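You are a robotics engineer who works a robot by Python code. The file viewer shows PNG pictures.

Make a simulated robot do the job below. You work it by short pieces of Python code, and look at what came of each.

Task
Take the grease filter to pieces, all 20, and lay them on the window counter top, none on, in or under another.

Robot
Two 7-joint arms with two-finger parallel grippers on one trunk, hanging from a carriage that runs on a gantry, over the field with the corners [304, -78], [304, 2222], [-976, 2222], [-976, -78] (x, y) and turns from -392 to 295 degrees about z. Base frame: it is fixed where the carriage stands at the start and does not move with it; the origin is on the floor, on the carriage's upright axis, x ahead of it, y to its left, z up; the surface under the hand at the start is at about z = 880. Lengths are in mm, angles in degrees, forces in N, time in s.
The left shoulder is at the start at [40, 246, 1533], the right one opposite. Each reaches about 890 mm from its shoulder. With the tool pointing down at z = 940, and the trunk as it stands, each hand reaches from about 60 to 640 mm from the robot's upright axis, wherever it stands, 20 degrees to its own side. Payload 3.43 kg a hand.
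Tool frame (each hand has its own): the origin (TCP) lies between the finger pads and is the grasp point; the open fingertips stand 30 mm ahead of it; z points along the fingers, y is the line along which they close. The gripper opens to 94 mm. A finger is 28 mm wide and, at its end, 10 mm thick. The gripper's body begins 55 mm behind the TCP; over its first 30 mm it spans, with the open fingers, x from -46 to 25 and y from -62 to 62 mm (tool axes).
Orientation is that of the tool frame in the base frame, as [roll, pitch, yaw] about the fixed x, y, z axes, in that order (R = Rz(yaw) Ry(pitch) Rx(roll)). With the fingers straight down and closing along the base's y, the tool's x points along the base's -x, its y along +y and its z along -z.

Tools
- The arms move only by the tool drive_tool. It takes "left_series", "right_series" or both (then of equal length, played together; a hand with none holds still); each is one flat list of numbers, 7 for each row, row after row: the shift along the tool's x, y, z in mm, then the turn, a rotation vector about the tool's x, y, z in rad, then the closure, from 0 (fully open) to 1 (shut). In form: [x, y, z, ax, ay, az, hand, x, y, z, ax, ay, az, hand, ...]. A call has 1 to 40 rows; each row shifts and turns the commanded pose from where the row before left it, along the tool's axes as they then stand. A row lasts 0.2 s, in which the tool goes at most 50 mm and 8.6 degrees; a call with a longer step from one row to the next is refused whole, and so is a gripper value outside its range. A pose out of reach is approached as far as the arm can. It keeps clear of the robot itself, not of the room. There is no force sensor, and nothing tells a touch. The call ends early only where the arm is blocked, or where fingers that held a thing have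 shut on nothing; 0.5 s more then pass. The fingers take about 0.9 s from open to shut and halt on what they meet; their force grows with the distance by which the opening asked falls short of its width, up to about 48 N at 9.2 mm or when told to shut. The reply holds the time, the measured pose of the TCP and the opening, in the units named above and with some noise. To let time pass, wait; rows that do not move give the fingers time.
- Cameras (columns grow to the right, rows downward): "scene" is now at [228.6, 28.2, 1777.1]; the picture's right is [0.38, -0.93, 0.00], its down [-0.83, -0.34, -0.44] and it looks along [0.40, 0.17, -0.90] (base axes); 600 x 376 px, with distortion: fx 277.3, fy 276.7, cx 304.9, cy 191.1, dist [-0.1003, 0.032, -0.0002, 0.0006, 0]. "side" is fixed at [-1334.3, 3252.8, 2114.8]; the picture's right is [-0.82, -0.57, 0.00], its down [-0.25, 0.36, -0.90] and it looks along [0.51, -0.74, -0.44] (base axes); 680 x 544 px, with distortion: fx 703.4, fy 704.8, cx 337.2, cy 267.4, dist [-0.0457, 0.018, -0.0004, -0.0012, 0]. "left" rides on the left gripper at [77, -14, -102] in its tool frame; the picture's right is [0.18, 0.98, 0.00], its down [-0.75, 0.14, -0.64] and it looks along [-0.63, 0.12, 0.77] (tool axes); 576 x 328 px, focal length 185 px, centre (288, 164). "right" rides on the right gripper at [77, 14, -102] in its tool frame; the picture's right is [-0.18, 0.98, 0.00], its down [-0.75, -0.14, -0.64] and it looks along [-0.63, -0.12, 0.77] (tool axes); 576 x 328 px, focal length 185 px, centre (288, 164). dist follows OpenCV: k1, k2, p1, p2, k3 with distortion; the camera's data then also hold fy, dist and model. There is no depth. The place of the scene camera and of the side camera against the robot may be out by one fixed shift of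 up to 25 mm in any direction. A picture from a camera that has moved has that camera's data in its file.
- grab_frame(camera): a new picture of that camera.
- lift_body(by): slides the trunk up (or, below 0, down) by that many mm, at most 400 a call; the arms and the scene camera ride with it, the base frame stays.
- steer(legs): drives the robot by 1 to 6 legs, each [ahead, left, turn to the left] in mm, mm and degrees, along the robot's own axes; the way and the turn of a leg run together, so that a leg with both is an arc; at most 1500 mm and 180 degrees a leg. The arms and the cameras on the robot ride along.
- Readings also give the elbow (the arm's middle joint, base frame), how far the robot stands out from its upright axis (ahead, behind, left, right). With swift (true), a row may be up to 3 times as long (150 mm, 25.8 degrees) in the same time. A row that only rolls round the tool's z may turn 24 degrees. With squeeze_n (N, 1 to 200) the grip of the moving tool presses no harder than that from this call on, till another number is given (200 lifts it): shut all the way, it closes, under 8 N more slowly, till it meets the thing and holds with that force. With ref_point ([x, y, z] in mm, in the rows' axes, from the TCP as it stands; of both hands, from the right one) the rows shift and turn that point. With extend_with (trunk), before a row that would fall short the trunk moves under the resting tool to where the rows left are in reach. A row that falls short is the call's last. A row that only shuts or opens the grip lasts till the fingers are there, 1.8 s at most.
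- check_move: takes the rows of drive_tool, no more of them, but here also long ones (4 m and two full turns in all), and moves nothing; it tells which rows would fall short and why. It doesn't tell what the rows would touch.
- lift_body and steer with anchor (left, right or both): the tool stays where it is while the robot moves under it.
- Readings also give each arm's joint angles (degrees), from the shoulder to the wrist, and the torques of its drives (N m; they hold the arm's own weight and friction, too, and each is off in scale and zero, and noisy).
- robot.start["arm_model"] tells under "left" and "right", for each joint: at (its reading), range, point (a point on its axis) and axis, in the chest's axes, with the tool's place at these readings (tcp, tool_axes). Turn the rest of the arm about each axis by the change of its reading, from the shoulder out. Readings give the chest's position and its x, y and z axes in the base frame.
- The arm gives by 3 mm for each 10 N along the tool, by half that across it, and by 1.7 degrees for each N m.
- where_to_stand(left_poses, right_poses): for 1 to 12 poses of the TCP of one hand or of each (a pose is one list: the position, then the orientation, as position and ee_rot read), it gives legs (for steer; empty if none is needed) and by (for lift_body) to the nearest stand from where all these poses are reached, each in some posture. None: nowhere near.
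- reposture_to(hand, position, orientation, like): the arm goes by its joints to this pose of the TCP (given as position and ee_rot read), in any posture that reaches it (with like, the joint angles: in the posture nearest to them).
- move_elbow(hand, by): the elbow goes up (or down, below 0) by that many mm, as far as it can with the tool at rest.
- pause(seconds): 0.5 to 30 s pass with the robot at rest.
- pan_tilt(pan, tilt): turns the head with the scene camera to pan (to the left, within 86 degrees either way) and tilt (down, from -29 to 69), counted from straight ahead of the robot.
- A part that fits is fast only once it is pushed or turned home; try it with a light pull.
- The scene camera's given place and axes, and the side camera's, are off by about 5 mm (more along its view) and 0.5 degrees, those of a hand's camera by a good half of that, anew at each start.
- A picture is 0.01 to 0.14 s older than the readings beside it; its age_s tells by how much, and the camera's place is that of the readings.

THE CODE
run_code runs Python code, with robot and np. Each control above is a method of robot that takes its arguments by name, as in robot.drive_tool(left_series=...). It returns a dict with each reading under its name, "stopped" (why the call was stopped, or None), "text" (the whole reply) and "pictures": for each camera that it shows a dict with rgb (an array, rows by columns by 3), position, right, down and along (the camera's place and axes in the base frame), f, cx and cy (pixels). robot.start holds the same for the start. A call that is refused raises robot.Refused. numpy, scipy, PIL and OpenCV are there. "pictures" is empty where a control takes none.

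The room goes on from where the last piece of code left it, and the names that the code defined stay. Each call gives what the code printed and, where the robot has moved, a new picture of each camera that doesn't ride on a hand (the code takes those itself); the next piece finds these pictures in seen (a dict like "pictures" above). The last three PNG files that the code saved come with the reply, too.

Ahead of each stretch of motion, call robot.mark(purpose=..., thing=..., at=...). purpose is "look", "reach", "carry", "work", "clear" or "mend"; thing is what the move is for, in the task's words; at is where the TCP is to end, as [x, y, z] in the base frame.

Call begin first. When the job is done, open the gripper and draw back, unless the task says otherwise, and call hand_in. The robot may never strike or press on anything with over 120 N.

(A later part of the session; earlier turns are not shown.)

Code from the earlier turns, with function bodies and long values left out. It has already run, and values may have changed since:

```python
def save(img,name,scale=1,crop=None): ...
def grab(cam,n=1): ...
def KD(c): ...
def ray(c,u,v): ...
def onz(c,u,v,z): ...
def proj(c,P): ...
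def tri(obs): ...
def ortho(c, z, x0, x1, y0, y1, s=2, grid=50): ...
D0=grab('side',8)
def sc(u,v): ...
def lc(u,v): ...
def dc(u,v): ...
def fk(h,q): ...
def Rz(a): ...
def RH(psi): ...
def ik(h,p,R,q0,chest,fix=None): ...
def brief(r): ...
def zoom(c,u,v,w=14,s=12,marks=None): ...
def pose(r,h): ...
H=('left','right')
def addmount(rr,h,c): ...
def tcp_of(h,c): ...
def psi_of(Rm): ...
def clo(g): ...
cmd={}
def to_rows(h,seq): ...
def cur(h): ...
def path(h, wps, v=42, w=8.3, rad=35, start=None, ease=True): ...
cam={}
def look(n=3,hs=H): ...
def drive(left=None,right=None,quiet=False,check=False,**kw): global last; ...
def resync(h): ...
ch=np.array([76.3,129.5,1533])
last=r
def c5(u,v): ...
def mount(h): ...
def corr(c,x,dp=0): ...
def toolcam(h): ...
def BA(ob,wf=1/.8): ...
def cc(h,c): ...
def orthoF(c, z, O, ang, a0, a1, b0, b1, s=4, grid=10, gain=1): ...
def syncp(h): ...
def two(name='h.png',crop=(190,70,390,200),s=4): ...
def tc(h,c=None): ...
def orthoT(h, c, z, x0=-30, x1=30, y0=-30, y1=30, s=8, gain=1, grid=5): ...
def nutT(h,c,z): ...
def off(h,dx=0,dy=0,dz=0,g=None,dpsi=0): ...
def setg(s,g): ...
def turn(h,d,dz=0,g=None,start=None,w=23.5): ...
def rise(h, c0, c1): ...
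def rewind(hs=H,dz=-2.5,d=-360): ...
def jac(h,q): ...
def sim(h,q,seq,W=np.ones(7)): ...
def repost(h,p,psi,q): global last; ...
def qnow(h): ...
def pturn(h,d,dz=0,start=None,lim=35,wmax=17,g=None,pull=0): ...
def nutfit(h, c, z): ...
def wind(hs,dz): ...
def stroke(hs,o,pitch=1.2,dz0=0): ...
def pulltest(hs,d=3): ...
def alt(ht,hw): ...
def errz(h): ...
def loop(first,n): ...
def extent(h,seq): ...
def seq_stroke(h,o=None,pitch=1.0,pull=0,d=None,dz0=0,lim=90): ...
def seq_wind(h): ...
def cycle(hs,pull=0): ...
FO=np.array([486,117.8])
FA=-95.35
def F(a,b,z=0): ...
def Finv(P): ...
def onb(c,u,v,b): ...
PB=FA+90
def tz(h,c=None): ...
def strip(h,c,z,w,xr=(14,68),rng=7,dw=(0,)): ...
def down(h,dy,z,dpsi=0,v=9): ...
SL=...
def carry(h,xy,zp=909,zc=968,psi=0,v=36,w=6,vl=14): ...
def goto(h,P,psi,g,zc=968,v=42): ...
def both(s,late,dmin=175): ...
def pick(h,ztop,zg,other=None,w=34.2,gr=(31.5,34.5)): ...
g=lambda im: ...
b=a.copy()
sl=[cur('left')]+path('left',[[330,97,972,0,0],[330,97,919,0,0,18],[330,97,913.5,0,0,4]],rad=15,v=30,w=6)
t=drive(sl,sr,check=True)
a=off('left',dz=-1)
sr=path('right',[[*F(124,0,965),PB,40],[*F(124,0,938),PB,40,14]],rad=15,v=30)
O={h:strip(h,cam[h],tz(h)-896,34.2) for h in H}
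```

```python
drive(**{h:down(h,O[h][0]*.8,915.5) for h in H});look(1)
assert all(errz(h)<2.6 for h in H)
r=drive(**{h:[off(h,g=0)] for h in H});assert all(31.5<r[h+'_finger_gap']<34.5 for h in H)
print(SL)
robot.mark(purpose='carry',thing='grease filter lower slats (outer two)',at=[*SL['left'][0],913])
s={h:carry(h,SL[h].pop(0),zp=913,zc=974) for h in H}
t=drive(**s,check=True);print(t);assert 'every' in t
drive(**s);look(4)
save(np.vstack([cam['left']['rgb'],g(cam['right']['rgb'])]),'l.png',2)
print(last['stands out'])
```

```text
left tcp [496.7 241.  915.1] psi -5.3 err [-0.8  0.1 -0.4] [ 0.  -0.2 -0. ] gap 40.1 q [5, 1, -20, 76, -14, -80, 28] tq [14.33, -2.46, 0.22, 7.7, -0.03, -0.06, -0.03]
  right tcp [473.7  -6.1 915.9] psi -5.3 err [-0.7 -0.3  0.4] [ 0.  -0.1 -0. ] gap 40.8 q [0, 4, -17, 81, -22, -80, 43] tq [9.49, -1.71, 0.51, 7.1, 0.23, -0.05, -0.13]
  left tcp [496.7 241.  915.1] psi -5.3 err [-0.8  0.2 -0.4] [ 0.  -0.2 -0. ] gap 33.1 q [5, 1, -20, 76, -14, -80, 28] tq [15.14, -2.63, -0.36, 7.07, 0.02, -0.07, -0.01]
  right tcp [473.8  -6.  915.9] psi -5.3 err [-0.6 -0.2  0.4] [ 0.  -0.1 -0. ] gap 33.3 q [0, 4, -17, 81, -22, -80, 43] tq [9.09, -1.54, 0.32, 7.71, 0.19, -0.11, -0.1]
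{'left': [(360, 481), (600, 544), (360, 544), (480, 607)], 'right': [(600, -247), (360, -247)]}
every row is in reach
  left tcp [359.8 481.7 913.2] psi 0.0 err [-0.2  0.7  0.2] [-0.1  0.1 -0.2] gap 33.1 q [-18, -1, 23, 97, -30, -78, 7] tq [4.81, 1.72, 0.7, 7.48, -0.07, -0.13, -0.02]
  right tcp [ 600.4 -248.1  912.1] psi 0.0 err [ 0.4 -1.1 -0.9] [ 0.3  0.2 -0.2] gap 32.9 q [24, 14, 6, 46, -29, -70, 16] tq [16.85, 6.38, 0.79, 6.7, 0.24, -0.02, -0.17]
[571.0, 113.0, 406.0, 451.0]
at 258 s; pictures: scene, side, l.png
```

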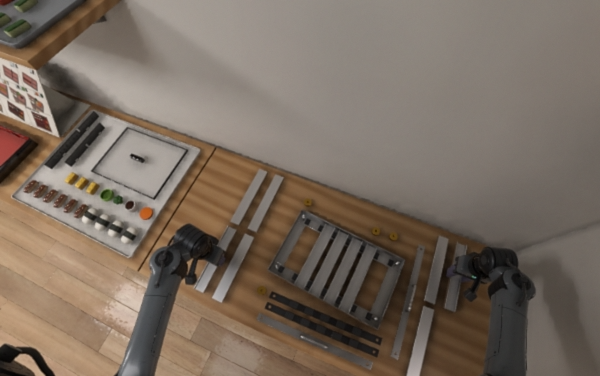

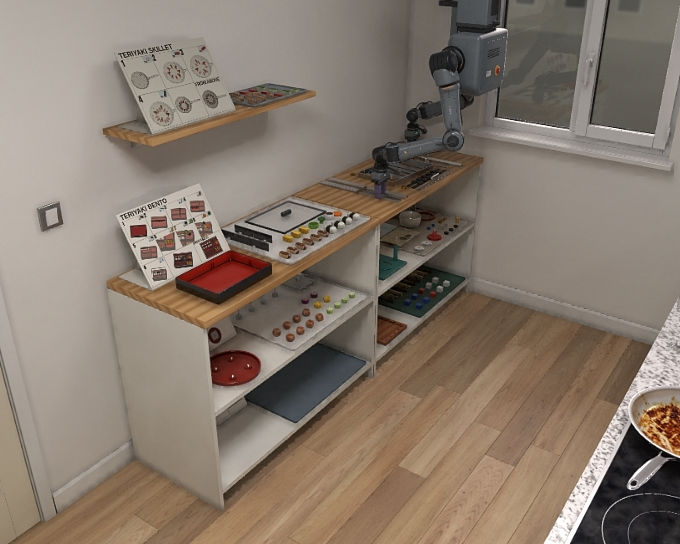

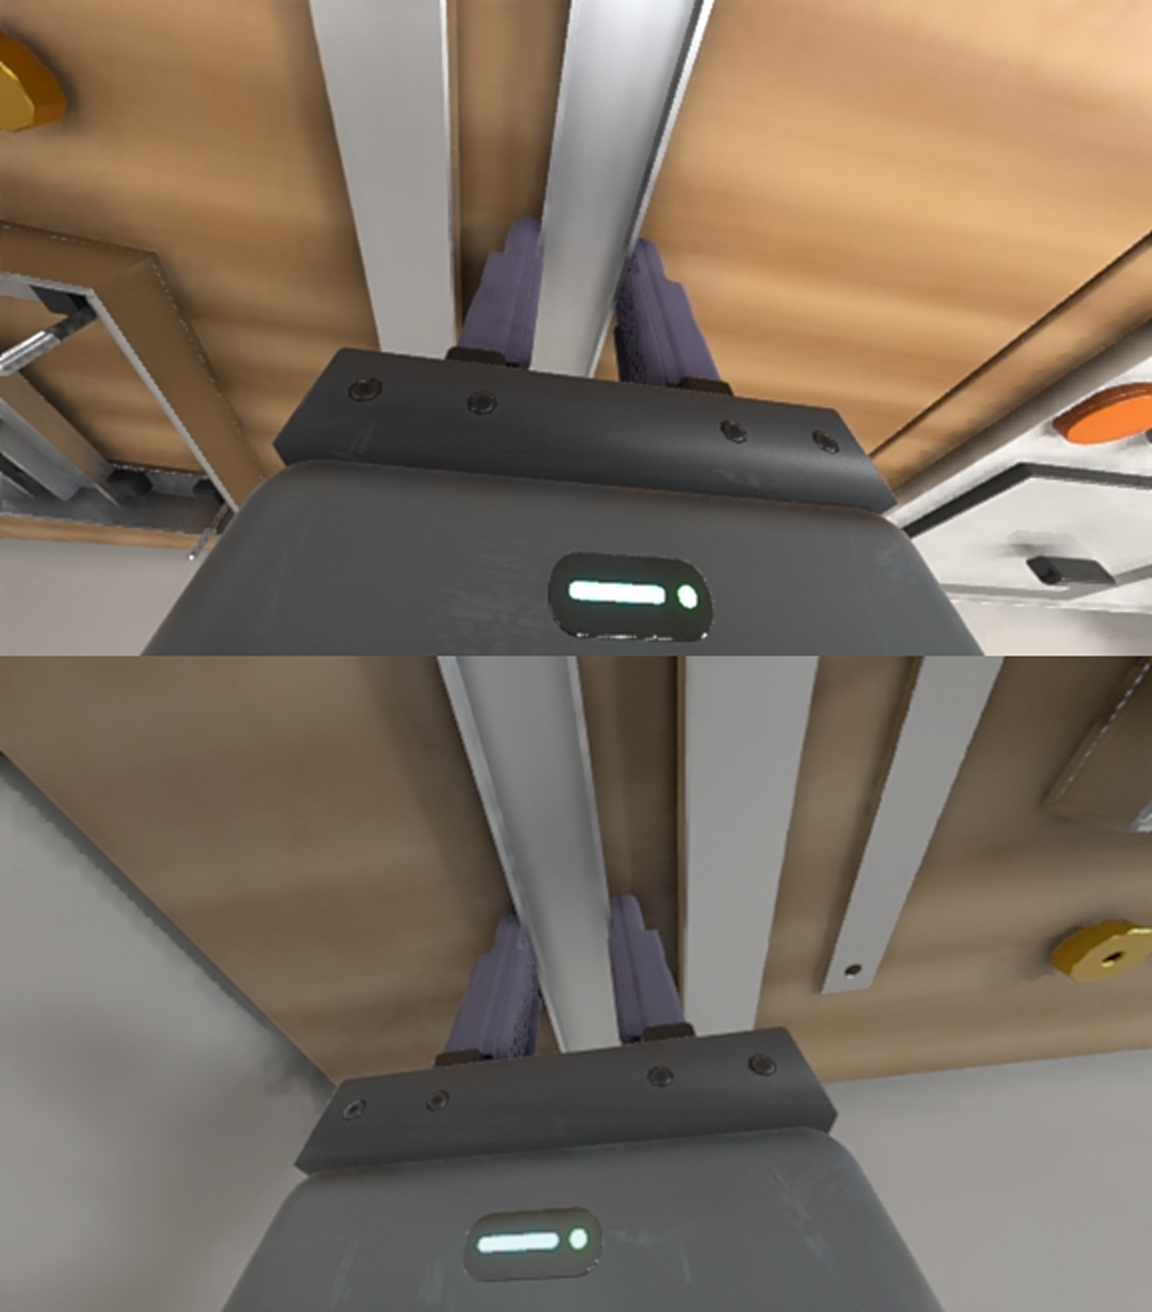

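```python
robot.mark(purpose='clear',thing='grease filter lower slats (outer two)',at=[360,481,968])
drive(**{h:[off(h,dz=-.8),off(h,dz=-.8,g=39.5)] for h in H},quiet=True)
robot.mark(purpose='reach',thing='grease filter lower slat',at=F(-74,0,915.5).tolist())
both({'left':goto('left',F(-74,0,938),PB,39.5),'right':path('right',[[600,-247,970,0,39.5,24],[520,-70,970,-3,39.5]],rad=20)},'right')
ims=[pick('left',896,915.5)]
robot.mark(purpose='carry',thing='grease filter lower slat',at=[*SL['left'][0],912])
both({'left':carry('left',SL['left'].pop(0),zp=912,zc=974),'right':goto('right',F(74,0,938),PB,39.5)},'right')
robot.mark(purpose='reach',thing='grease filter lower slat',at=F(74,0,915.5).tolist())
ims.append(pick('right',896,915.5,'left'))
save(np.hstack(ims),'z.png')
```

```text
left tcp [492.8 190.8 936.9] psi -5.3 err [-0.1 -0.7 -1.1] [ 0.1 -0.1  0.2] gap 39.2 q [6, -1, -25, 77, -14, -83, 34] tq [13.98, -3.76, -0.11, 7.54, 0.04, -0.05, -0.02]
  right tcp [519.3 -71.4 970.7] psi -3.0 err [-0.7 -1.4  0.7] [0.1 0.1 0. ] gap 39.1 q [4, 0, -1, 85, -31, -89, 34] tq [11.19, -0.64, 0.41, 7.23, 0.08, -0.15, -0.08]
left slat [-0.6   0.25 34.2 ]
  gap 33.2 errz 0.4
  left tcp [599.  545.4 911. ] psi 0.0 err [-1.   1.4 -1. ] [ 0.1  0.  -0.1] gap 33.1 q [26, 14, 10, 43, -23, -69, 6] tq [22.83, 4.53, 0.91, 6.93, -0.02, -0.03, -0.05]
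  right tcp [478.3  43.5 939.5] psi -5.3 err [-0.8 -0.6  1.5] [-0.   0.   0.1] gap 39.1 q [3, 1, -22, 82, -21, -84, 48] tq [9.55, -4.36, 0.42, 6.92, 0.09, -0.13, -0.15]
right slat [ 1.    0.75 34.2 ]
  gap 33.0 errz 0.6
at 271 s; pictures: scene, side, z.png
```

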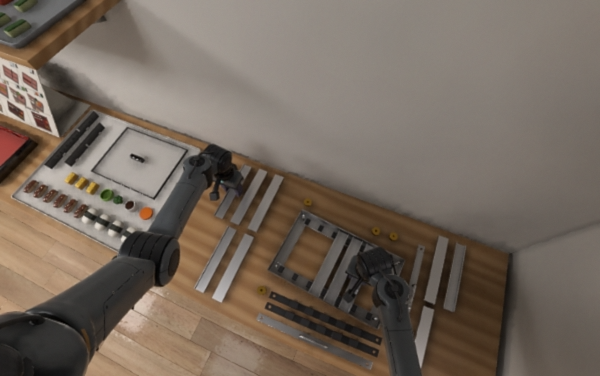

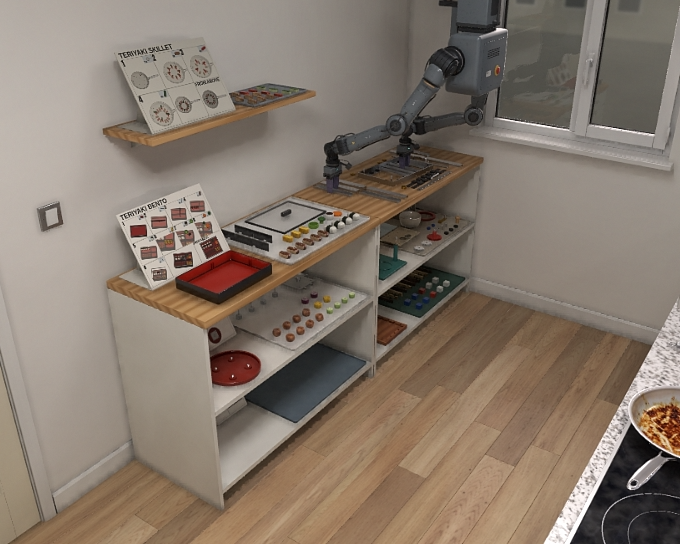

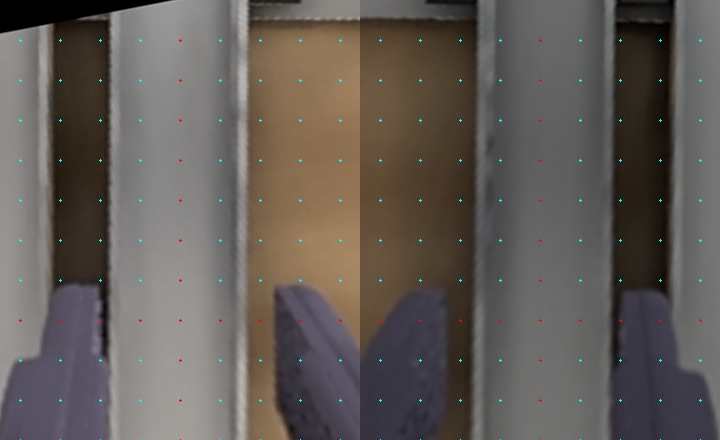

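```python
SL['left']=[(360,544),(510,358)]
robot.mark(purpose='carry',thing='grease filter lower slat',at=[*SL['right'][0],912])
both({'right':carry('right',SL['right'].pop(0),zp=912,zc=974),'left':goto('left',F(-24,0,938),PB,39.5)},'left')
robot.mark(purpose='reach',thing='grease filter lower slat',at=F(-24,0,915.5).tolist())
ims=[pick('left',896,915.5,'right')]
robot.mark(purpose='carry',thing='grease filter lower slat',at=[*SL['left'][0],912])
sr=path('right',[[360,-247,965,0,40,24],[340,-190,1090,0,94]],rad=25)
both({'left':carry('left',SL['left'].pop(0),zp=912,zc=974),'right':sr},'right')
save(np.hstack(ims),'z.png')
```

```text
left tcp [486.4 141.7 936.7] psi -5.3 err [-1.8  0.  -1.3] [ 0.1 -0.2 -0.1] gap 40.2 q [9, -4, -32, 73, -12, -82, 38] tq [14.53, -5.2, 0.21, 7.89, -0.08, -0.16, -0.05]
  right tcp [ 359.4 -248.1  912.3] psi 0.0 err [-0.6 -1.1  0.3] [ 0.   0.1 -0.4] gap 33.0 q [-17, 2, 27, 94, -42, -76, 16] tq [3.13, 4.49, 1.57, 5.52, 0.15, 0.09, -0.16]
left slat [-0.6  0.  34.2]
  gap 33.0 errz -0.4
Traceback (most recent call last):
  File "code73", line 9, in <module>
    both({'left':carry('left',SL['left'].pop(0),zp=912,zc=974),'right':sr},'right')
    ~~~~^^^^^^^^^^^^^^^^^^^^^^^^^^^^^^^^^^^^^^^^^^^^^^^^^^^^^^^^^^^^^^^^^^^^^^^^^^^
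  File "code63", line 15, in both
    s={late:a,o:b};t=drive(**s,check=True);assert 'every' in t,t
                                                  ^^^^^^^^^^^^
AssertionError: right hand would fall short: row 6, 7 (row 6: the arm would meet the robot's body; short by 4.0 mm and 0.0 degrees; another posture of the arm reaches the last pose; with extend_with the robot looks for a place from which the rows are in reach)
at 278 s; pictures: scene, side
```

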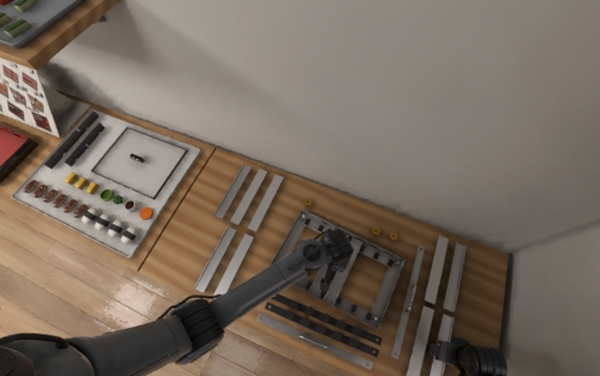

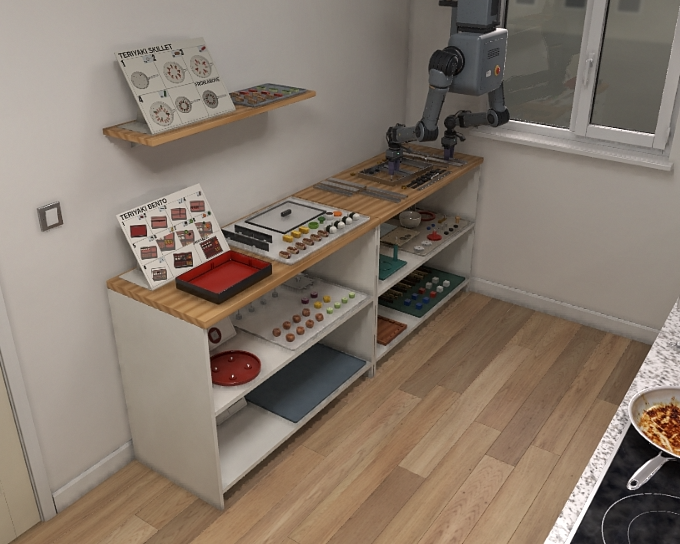

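```python
sl=carry('left',(360,544),zp=912,zc=974)
for tgt in ([370,-260,1070],[390,-260,1050],[400,-260,1030]):
    sr=path('right',[[360,-247,965,0,40,24],[*tgt,0,94]],rad=25)
    t=drive(sl,sr,check=True);print(tgt,t)
    if 'every' in t: break
q=sim('right',qnow('right'),sr)[-1];print(q.round(),[(p+ch).round() for p in fk('right',q)[2][3:5]])
assert 'every' in t
robot.mark(purpose='carry',thing='grease filter lower slat',at=[360,544,912])
drive(sl,sr);print(last['stands out'])
robot.mark(purpose='clear',thing='grease filter lower slat',at=[360,544,968])
drive(left=[off('left',g=42)],quiet=True)
robot.mark(purpose='reach',thing='grease filter lower slat (last)',at=F(25,0,915.5).tolist())
s=goto('left',F(25,0,938),PB,42);t=drive(left=s,check=True);assert 'every' in t,t
drive(left=s)
save(pick('left',896,915.5),'z.png')
robot.mark(purpose='carry',thing='grease filter lower slat (last)',at=[510,358,912])
s=carry('left',(510,358),zp=912,zc=974);t=drive(left=s,check=True);assert 'every' in t,t
drive(left=s);look(4);save(cam['left']['rgb'],'l.png',2)
```

```text
[370, -260, 1070] every row is in reach
[   1.  -22.   54.  119.  -50. -108.   -7.] [array([ 141.,  -14., 1210.]), array([ 296., -251., 1236.])]
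  left tcp [359.7 545.3 911. ] psi 0.0 err [-0.3  1.3 -1. ] [ 0.2 -0.  -0.3] gap 33.0 q [-14, -2, 34, 92, -31, -78, -3] tq [5.33, 3.08, 1.08, 6.65, -0.04, -0.19, -0.06]
  right tcp [ 371.3 -260.8 1071.7] psi 0.0 err [ 1.3 -0.8  1.7] [-0.3  0.1 -0.2] gap 94.3 q [-15, -6, 27, 121, 5, -105, -31] tq [3.68, 2.84, 0.63, 7.54, 0.06, -0.11, -0.16]
[347.0, 96.0, 463.0, 455.0]
  left tcp [482.5  92.4 937.3] psi -5.3 err [-1.2 -0.5 -0.7] [0.2 0.1 0.2] gap 42.2 q [12, -8, -37, 67, -7, -81, 40] tq [15.28, -7.15, 0.02, 7.36, -0.02, -0.04, -0.03]
left slat [-1.2   0.25 34.2 ]
  gap 33.3 errz -1.4
  left tcp [510.  359.1 911.7] psi 0.0 err [ 0.   1.1 -0.3] [ 0.3 -0.   0.2] gap 33.3 q [3, 4, -3, 77, -20, -79, 23] tq [15.53, 0.51, 0.46, 7.38, 0.07, -0.03, -0.02]
at 294 s; pictures: scene, side, z.png, l.png
```

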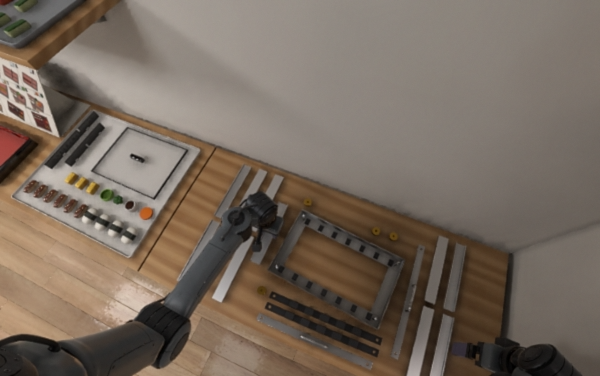

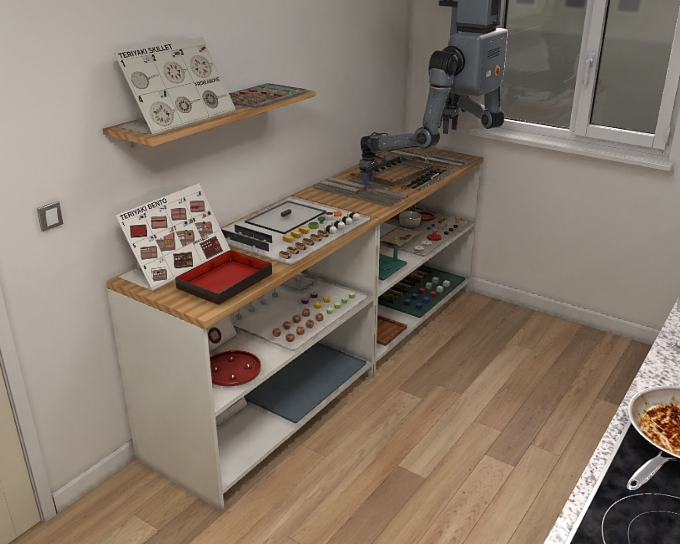

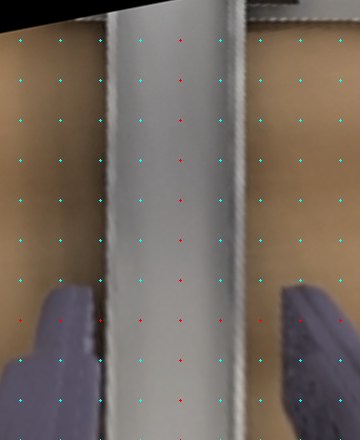

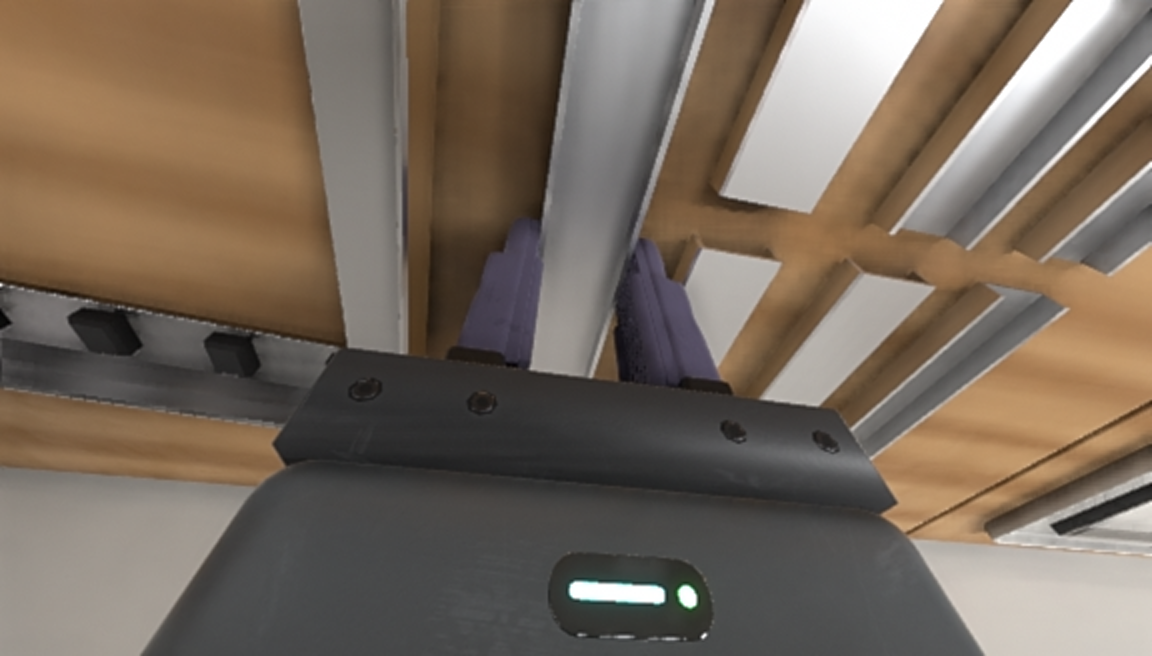

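```python
a=off('left',dz=-.6);a1=setg(a,40)
for tgt in ([290,350,1050],[320,350,1060],[370,350,1060]):
    s=path('left',[[510,358,975,0,40,24],[*tgt,0,94]],rad=25,start=a1)
    t=drive(left=[a,a1]+s,check=True);print(tgt,t)
    if 'every' in t: break
assert 'every' in t
robot.mark(purpose='clear',thing='grease filter lower slat (last)',at=tgt)
drive(left=[a,a1]+s+s[-1:]);look(4)
SF=grab('scene',8);SF['position']=SF['position']+np.array([-7,-14,0])
save((255*(ortho(SF,885,170,790,-450,760,1.25,grid=100)/255.)**.8).astype(np.uint8),'o.png')
save(np.vstack([cam['left']['rgb'],g(cam['right']['rgb'])]),'l.png',2)
DF=grab('side',6);save(np.hstack([D0['rgb'][120:330,90:500],DF['rgb'][120:330,90:500]]),'d.png',2)
```

```text
[290, 350, 1050] every row is in reach
  left tcp [ 288.2  348.9 1048.9] psi 0.0 err [-1.8 -1.1 -1.1] [-0.1  0.1  0.1] gap 93.8 q [-38, -6, 4, 132, -28, -94, 21] tq [-2.04, -0.6, -1.33, 7.29, 0.03, -0.17, 0.0]
at 297 s; pictures: scene, side, o.png, l.png, d.png
```

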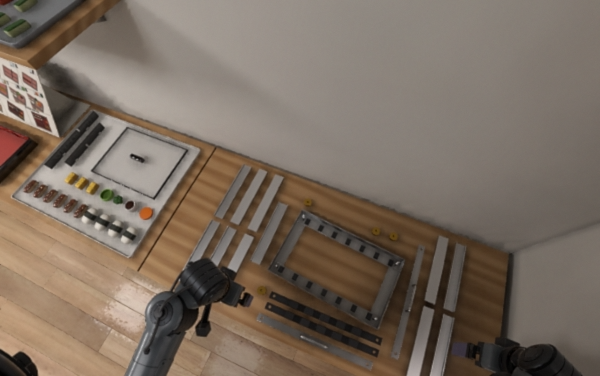

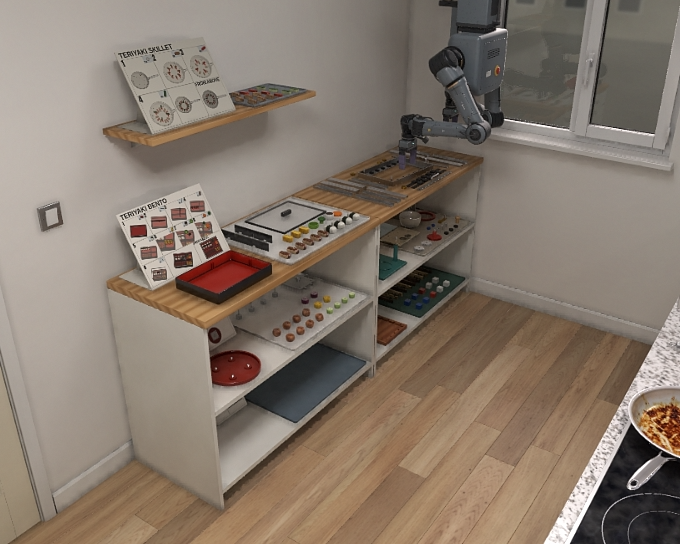

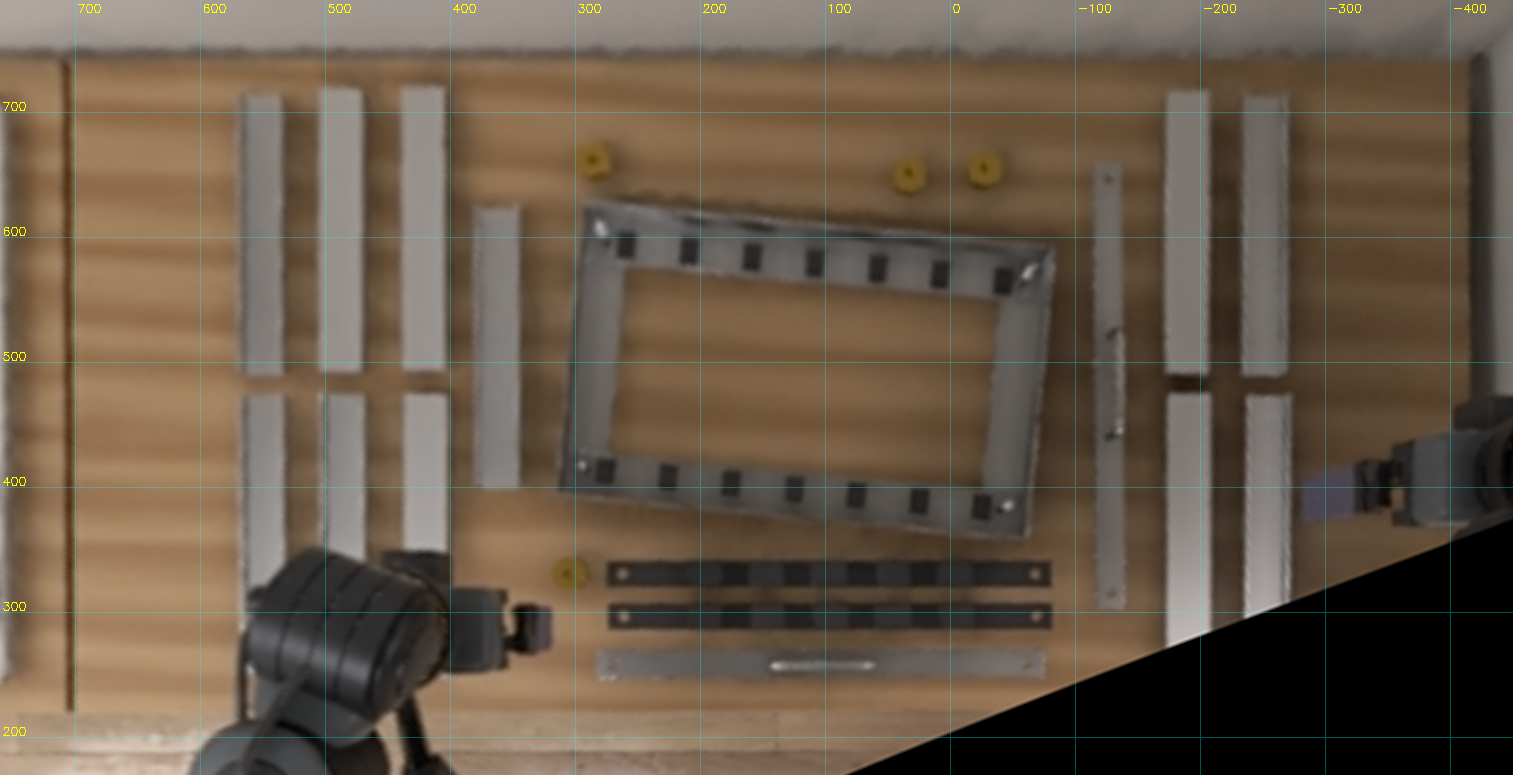

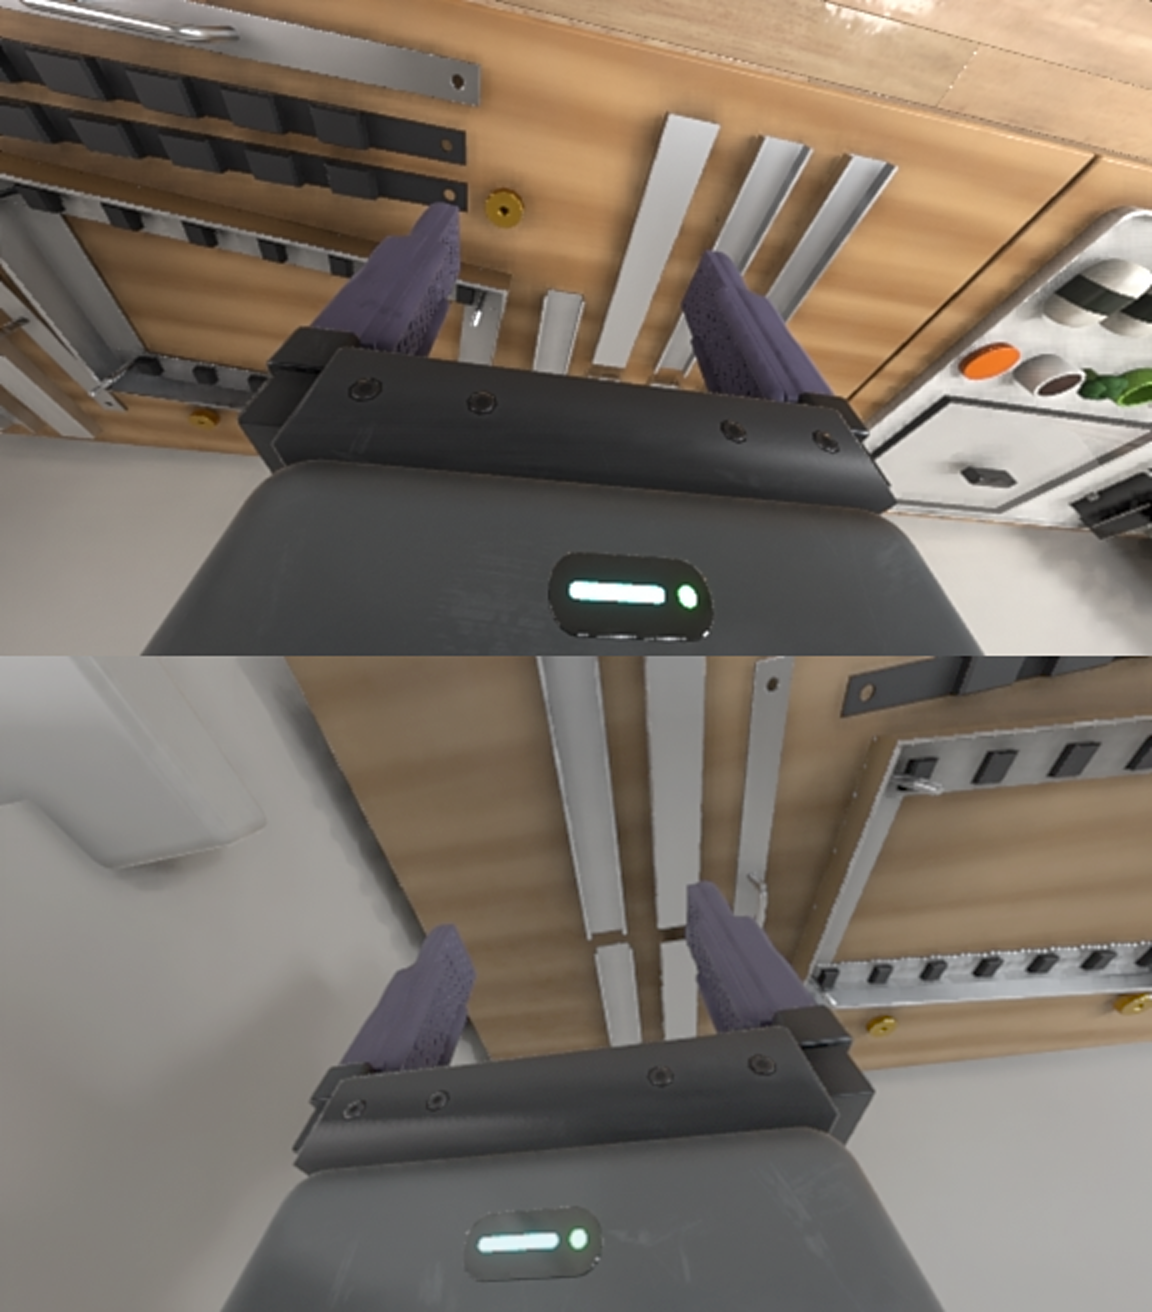

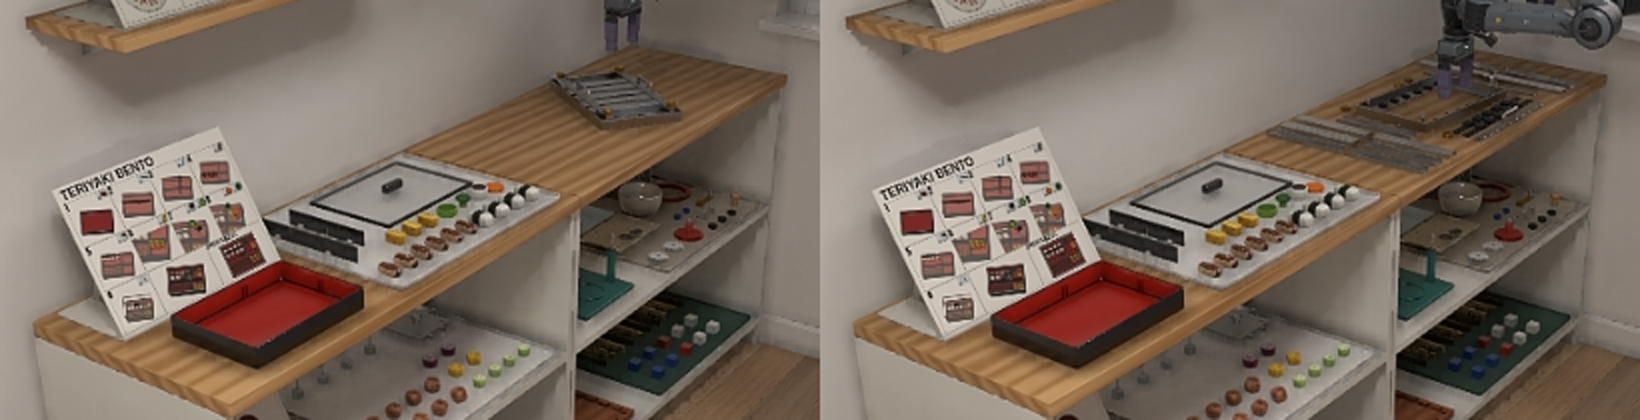

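Request:
hand_in()

```text
Handed in.
```

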